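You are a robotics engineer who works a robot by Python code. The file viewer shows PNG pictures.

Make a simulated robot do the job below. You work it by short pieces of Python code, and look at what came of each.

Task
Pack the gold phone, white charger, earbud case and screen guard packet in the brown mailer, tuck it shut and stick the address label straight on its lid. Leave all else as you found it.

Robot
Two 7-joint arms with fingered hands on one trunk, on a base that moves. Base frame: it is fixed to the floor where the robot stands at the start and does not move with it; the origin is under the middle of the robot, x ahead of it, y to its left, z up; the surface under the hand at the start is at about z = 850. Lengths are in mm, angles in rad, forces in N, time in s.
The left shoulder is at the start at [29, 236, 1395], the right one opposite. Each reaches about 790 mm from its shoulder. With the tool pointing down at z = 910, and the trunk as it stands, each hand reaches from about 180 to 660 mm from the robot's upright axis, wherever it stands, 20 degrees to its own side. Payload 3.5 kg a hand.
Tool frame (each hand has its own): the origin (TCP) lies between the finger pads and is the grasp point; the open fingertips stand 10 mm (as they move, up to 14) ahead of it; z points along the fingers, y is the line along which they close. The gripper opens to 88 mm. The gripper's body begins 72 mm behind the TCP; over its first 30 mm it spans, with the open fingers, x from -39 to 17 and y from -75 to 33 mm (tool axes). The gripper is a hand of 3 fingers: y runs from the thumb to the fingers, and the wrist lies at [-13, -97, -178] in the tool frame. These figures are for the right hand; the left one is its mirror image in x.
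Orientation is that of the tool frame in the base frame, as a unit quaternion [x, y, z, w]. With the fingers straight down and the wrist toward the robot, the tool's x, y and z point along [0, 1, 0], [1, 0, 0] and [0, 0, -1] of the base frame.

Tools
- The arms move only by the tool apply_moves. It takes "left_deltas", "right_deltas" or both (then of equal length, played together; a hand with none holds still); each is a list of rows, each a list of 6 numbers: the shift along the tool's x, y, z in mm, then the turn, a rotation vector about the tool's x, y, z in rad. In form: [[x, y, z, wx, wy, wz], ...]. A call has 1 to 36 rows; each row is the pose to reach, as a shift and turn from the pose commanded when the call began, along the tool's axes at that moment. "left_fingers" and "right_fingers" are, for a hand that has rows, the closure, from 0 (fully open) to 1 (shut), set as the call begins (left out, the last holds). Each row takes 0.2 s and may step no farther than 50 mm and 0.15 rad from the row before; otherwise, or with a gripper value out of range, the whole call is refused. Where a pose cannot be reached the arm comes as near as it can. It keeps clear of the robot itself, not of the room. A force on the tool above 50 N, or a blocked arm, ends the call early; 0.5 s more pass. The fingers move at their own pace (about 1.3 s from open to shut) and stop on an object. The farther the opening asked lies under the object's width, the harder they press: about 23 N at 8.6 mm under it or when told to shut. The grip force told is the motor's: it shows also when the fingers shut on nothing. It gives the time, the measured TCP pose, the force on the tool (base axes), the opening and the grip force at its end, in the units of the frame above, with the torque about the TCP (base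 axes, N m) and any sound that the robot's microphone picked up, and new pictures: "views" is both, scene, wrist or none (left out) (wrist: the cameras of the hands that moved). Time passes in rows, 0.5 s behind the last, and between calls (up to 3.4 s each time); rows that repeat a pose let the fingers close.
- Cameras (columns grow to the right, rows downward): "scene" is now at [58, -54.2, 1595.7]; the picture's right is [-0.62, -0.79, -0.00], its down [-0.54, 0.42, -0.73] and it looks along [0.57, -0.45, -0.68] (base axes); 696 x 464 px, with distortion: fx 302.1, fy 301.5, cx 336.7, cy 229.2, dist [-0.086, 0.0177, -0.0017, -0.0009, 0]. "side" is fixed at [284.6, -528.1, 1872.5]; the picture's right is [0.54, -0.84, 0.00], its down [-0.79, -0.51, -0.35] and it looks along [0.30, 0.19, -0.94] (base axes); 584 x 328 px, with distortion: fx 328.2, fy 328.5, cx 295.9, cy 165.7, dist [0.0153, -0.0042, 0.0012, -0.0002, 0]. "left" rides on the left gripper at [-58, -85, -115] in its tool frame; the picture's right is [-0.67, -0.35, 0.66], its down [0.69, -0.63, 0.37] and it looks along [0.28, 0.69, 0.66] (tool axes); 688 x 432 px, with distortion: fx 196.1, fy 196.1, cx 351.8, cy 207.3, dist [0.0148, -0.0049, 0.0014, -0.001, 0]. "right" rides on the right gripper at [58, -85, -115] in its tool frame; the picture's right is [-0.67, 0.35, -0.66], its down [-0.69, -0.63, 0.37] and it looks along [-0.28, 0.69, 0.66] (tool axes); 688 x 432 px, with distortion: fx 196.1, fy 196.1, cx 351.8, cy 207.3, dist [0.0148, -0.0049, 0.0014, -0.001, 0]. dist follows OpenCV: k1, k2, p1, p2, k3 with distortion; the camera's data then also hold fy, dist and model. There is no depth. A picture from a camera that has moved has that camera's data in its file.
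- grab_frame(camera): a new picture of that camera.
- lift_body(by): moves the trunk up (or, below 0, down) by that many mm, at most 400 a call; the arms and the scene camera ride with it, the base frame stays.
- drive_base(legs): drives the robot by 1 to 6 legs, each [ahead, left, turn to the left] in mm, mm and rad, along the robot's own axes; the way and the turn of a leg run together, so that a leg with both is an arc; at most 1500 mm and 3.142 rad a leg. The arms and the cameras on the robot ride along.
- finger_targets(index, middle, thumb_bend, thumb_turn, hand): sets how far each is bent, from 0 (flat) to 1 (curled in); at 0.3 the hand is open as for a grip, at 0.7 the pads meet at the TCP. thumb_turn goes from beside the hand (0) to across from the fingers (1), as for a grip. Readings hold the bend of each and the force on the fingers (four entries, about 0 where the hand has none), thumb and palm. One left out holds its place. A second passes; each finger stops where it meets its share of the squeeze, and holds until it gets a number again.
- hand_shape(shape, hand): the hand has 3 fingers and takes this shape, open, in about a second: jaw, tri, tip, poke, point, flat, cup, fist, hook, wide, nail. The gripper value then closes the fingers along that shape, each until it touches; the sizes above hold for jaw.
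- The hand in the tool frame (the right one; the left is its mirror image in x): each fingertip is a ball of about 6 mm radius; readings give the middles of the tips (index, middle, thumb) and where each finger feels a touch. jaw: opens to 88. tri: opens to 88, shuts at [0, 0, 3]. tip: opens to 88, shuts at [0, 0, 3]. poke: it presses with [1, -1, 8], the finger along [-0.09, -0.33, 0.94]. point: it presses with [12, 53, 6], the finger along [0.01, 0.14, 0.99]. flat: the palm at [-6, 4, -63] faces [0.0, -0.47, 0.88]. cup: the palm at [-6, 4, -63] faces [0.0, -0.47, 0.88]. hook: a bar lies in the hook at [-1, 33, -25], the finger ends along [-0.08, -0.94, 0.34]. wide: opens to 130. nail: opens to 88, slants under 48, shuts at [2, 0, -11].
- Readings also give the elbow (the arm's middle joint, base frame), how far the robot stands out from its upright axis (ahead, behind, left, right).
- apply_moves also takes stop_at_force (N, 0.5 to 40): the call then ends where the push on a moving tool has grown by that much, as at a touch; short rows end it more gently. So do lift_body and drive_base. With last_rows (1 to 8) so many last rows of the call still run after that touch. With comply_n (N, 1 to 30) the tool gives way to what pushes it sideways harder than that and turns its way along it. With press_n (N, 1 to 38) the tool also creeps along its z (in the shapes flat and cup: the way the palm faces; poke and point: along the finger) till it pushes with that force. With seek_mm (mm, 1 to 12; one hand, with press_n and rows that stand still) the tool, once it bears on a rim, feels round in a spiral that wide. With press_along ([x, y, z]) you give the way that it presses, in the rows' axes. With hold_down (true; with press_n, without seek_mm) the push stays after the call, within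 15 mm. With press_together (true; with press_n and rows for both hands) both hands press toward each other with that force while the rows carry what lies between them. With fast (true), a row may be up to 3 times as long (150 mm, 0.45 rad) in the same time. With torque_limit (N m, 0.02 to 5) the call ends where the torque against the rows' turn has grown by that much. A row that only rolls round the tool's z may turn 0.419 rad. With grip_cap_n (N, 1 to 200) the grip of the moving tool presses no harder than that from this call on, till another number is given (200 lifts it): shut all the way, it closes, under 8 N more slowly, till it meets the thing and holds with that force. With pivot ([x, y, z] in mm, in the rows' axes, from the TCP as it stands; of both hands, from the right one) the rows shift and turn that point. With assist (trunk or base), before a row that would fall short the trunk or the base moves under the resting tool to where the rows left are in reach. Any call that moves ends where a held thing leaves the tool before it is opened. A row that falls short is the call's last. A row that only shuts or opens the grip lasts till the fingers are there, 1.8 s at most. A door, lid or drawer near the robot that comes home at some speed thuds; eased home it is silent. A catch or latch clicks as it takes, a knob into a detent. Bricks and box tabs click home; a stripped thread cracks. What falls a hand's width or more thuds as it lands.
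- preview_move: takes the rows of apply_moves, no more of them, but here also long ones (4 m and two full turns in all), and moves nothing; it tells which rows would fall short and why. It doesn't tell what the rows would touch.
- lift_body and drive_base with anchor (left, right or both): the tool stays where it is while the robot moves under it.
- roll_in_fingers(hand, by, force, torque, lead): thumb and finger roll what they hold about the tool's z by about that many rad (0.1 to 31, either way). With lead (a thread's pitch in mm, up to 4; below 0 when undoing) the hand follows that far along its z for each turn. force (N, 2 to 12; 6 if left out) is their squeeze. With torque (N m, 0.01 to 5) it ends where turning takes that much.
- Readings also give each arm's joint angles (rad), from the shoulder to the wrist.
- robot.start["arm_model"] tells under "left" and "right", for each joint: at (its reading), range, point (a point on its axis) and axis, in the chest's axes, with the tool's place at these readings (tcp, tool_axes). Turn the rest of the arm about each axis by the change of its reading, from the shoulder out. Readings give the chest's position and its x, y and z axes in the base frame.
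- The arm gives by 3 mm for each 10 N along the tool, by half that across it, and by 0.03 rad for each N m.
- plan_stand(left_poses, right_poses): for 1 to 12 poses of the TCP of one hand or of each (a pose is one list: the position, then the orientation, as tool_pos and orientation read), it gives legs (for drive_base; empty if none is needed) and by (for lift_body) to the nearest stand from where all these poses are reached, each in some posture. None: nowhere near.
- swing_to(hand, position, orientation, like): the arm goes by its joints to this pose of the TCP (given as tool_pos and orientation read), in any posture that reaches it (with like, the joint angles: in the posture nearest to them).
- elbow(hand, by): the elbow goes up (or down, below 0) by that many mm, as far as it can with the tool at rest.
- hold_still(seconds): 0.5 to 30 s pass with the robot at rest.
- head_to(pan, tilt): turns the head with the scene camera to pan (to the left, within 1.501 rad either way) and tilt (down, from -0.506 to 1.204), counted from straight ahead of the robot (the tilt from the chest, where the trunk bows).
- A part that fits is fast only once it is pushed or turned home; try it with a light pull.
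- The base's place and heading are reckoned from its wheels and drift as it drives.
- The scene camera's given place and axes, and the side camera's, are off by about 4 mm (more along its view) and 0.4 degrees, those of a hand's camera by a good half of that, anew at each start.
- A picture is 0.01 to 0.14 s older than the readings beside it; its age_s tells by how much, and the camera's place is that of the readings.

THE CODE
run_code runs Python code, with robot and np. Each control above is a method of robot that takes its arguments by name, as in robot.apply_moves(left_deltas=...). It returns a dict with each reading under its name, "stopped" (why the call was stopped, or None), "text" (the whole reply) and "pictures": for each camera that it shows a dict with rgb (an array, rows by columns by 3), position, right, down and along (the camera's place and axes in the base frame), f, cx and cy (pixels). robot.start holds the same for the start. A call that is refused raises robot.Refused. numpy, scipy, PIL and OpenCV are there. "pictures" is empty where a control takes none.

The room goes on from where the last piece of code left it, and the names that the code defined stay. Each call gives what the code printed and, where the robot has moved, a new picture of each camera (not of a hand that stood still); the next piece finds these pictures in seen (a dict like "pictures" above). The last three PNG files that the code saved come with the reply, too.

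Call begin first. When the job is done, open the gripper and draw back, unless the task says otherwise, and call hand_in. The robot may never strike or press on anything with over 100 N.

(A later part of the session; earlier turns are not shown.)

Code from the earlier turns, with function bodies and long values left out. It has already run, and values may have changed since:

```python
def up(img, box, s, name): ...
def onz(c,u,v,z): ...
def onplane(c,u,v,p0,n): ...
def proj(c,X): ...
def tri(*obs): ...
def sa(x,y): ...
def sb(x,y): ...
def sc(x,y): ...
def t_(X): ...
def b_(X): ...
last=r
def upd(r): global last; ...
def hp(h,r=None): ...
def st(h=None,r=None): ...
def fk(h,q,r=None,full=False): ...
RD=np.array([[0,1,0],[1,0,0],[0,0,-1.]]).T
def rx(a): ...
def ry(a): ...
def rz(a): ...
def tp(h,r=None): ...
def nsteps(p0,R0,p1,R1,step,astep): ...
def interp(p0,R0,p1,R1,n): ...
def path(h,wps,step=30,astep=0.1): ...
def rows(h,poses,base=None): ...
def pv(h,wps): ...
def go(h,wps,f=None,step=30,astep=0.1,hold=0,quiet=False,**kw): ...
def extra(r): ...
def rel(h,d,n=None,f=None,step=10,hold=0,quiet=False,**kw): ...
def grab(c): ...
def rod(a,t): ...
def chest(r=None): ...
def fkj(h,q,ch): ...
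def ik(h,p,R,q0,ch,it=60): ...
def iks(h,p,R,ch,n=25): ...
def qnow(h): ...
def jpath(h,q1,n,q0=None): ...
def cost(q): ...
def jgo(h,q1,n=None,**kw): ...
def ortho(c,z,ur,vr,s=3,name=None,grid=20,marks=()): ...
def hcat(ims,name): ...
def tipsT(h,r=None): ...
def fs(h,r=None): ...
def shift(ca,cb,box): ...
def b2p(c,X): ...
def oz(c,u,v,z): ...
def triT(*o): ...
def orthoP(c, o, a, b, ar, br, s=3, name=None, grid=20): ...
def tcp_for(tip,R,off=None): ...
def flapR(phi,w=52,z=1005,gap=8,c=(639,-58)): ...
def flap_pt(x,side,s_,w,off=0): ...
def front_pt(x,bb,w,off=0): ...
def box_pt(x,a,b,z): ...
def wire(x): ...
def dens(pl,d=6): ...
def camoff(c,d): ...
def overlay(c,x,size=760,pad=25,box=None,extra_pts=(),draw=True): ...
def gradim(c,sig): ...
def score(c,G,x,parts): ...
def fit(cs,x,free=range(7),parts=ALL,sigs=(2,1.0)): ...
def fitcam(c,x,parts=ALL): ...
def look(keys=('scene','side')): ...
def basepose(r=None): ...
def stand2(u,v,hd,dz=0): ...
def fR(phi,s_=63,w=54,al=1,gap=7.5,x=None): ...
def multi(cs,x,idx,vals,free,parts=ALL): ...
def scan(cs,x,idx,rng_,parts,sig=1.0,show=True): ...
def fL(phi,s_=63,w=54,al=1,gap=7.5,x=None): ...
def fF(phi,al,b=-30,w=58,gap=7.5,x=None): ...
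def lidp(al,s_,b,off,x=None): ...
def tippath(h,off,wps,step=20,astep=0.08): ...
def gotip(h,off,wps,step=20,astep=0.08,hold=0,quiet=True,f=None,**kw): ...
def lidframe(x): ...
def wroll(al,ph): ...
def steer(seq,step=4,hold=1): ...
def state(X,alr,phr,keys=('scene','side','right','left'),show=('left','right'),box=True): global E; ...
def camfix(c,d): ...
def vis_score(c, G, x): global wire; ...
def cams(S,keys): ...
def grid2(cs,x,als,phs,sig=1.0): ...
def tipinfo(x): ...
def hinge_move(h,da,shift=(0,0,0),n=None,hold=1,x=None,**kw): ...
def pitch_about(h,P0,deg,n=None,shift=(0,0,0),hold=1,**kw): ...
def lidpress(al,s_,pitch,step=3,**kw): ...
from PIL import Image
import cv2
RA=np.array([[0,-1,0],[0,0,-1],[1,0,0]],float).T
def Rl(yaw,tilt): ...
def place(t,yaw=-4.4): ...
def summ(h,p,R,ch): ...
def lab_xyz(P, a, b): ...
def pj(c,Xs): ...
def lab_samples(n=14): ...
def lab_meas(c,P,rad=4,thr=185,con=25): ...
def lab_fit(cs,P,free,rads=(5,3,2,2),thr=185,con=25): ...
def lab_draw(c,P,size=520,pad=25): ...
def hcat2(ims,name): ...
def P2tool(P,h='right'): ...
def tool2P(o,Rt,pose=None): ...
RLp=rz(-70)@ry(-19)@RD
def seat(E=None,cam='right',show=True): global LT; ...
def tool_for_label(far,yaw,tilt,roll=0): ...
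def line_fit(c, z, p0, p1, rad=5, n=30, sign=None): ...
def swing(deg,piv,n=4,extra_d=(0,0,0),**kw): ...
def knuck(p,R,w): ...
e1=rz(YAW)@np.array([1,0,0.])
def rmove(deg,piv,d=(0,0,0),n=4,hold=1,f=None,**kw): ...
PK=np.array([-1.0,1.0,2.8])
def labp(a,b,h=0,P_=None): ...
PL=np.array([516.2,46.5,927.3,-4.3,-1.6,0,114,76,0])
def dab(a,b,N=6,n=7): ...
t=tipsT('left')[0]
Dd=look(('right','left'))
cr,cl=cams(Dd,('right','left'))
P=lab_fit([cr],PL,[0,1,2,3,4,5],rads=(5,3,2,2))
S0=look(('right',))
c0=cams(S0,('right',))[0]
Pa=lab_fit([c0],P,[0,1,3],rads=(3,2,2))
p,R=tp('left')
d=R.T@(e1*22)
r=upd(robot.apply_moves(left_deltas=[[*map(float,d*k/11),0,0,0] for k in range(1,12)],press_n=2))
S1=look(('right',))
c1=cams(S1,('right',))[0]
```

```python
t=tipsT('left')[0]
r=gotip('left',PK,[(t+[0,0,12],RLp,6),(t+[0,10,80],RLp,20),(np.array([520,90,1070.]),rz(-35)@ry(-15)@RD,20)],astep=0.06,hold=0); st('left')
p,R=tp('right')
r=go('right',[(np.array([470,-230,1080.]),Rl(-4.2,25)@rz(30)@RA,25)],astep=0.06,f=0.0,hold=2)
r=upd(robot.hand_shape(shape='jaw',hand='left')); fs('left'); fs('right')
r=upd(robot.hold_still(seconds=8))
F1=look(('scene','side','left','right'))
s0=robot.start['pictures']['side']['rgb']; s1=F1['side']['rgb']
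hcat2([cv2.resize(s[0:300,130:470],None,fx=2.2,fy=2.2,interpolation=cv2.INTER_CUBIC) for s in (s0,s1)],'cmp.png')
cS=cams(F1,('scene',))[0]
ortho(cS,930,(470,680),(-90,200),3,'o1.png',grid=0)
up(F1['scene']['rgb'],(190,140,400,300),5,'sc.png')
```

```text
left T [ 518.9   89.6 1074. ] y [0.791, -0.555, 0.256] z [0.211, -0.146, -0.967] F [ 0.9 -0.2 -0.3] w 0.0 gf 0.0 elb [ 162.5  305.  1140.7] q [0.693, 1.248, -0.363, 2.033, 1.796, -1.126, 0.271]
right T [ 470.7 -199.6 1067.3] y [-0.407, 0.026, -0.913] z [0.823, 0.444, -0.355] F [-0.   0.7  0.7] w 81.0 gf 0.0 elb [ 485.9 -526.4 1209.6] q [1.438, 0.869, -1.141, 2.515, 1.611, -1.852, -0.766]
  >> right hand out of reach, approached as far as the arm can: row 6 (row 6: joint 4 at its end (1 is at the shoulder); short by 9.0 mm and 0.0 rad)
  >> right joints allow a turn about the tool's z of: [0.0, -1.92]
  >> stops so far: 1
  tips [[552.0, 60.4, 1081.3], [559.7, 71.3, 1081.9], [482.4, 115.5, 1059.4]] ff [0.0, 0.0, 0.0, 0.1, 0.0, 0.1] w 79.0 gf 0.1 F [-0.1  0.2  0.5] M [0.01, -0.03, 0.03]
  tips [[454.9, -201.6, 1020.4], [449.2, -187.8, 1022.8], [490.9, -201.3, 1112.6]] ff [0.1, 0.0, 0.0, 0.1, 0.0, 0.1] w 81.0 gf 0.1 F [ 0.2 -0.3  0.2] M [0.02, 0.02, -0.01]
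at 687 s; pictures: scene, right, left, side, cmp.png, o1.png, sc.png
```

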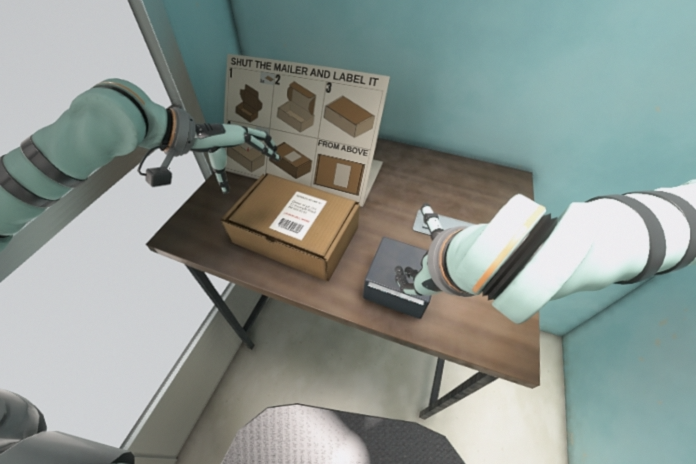

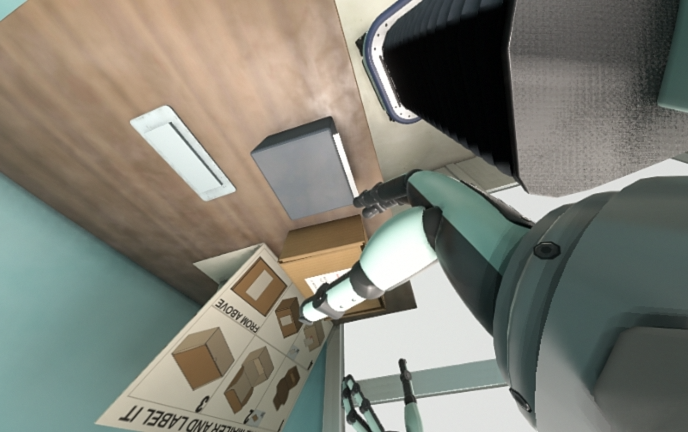

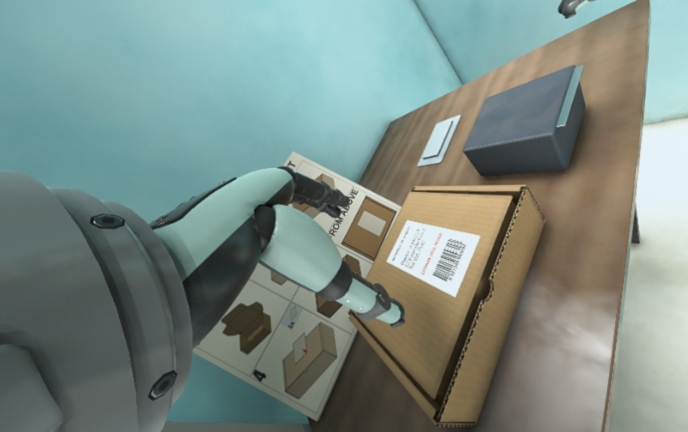

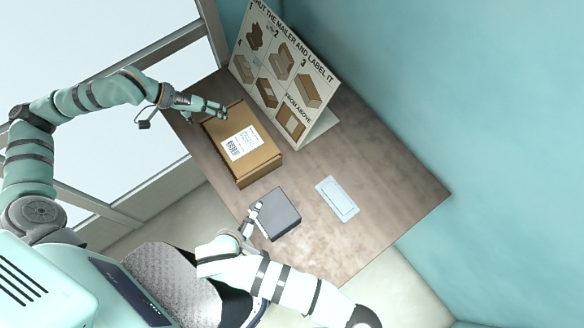

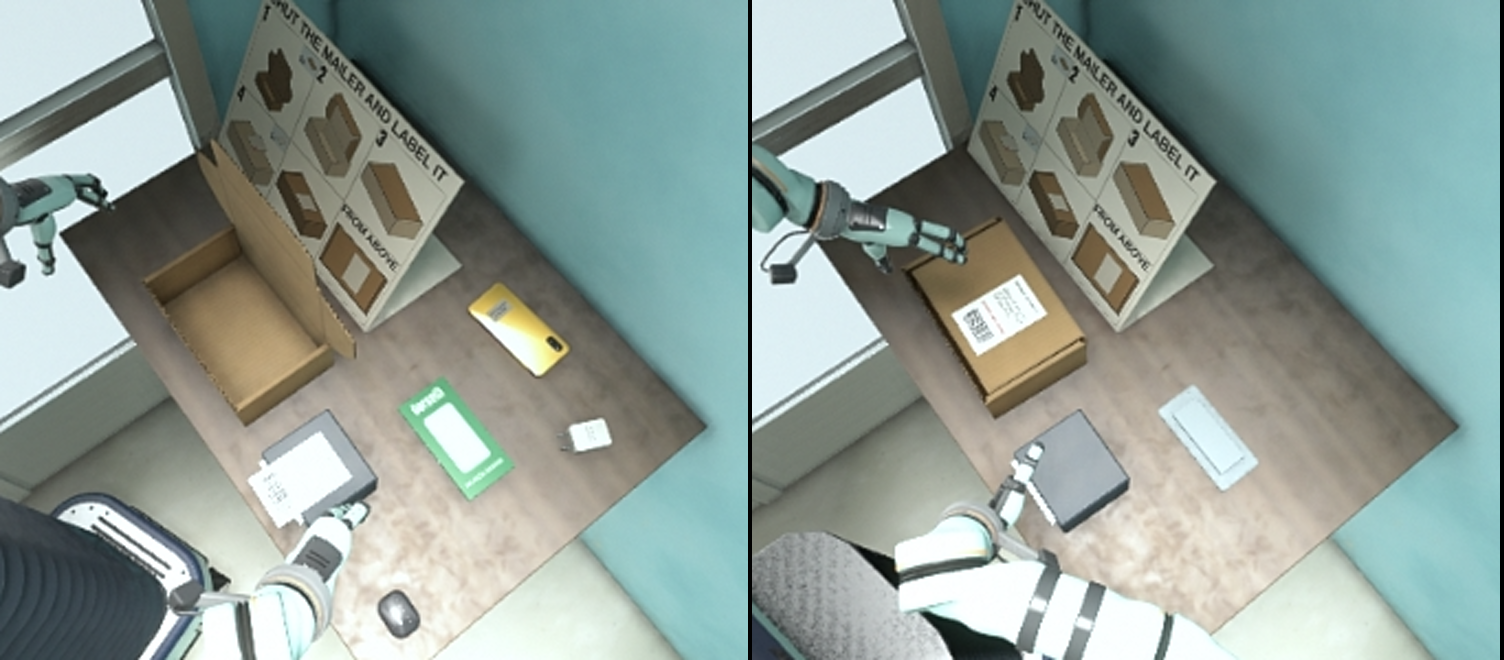

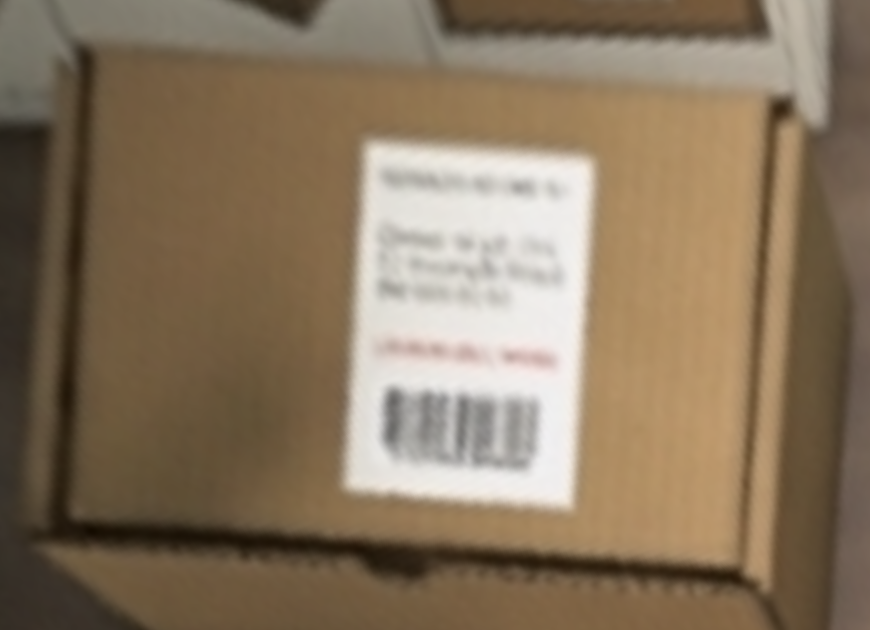

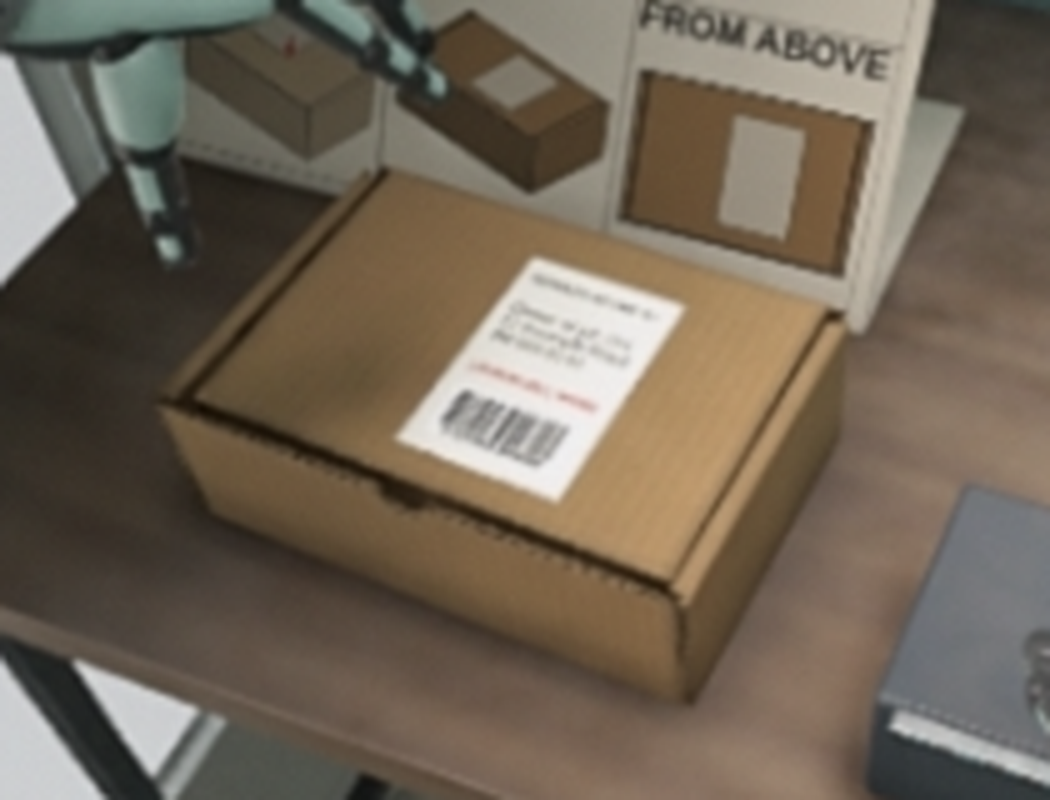

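```python
b,hd=basepose(); d=rz(-hd)@(np.array([-10,-232,0])-b)
r=upd(robot.drive_base(legs=[[float(d[0]),float(d[1]),0.0]])); print(r['stopped'],basepose())
r=upd(robot.hold_still(seconds=3)); st('left'); st('right')
F2=look(('scene','side')); up(F2['scene']['rgb'],(220,120,500,300),4,'sc.png')
```

```text
None (array([ -12.6, -231.9,    0. ]), np.float64(12.208844442812381))
left T [ 416.    83.4 1072.3] y [0.791, -0.555, 0.256] z [0.211, -0.146, -0.967] F [-0.3  0.6  0. ] w 82.8 gf 0.0 elb [  61.7  297.7 1140.8] q [0.689, 1.248, -0.363, 2.032, 1.799, -1.126, 0.265]
right T [ 369.4 -206.8 1068.1] y [-0.405, 0.027, -0.914] z [0.826, 0.44, -0.353] F [-0.5  0.5 -0.4] w 81.0 gf 0.1 elb [ 383.9 -531.7 1211.6] q [1.438, 0.867, -1.143, 2.515, 1.609, -1.852, -0.764]
at 694 s; pictures: scene, right, left, side, sc.png
```

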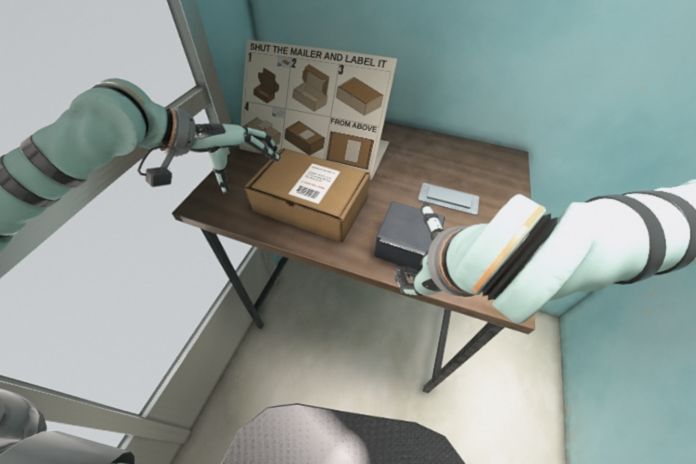

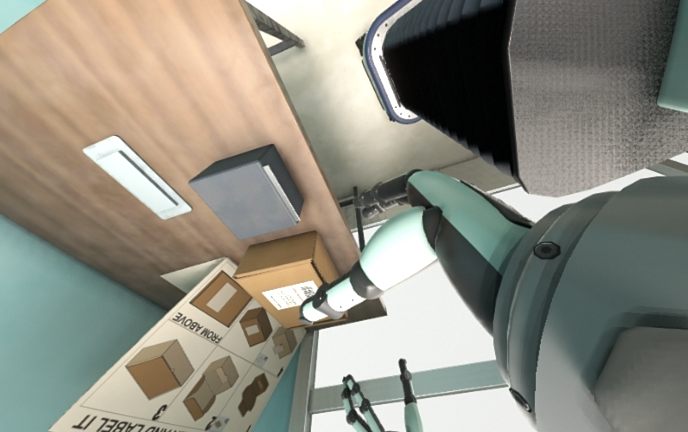

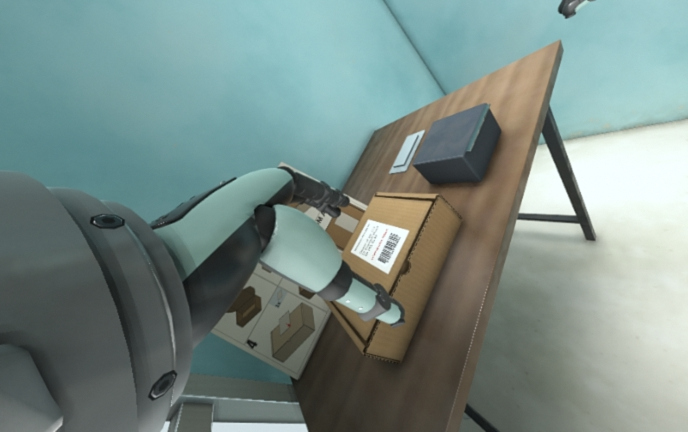

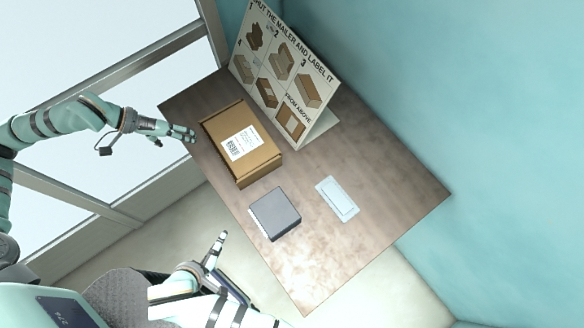

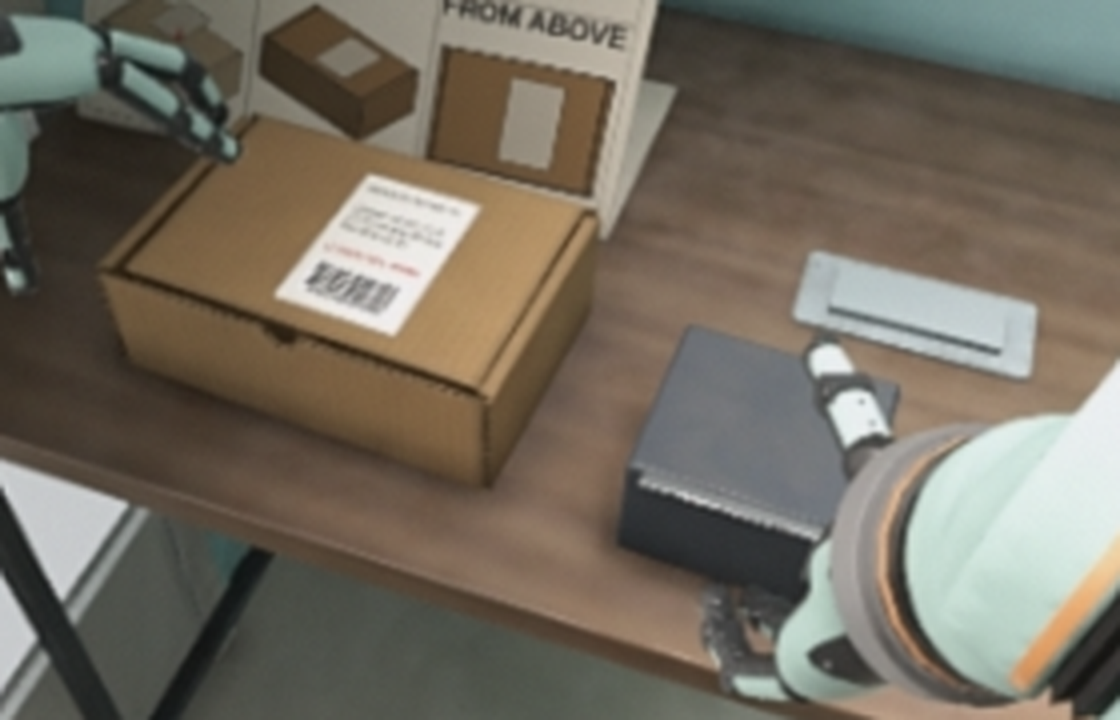

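Request:
hand_in()

```text
Handed in.
```

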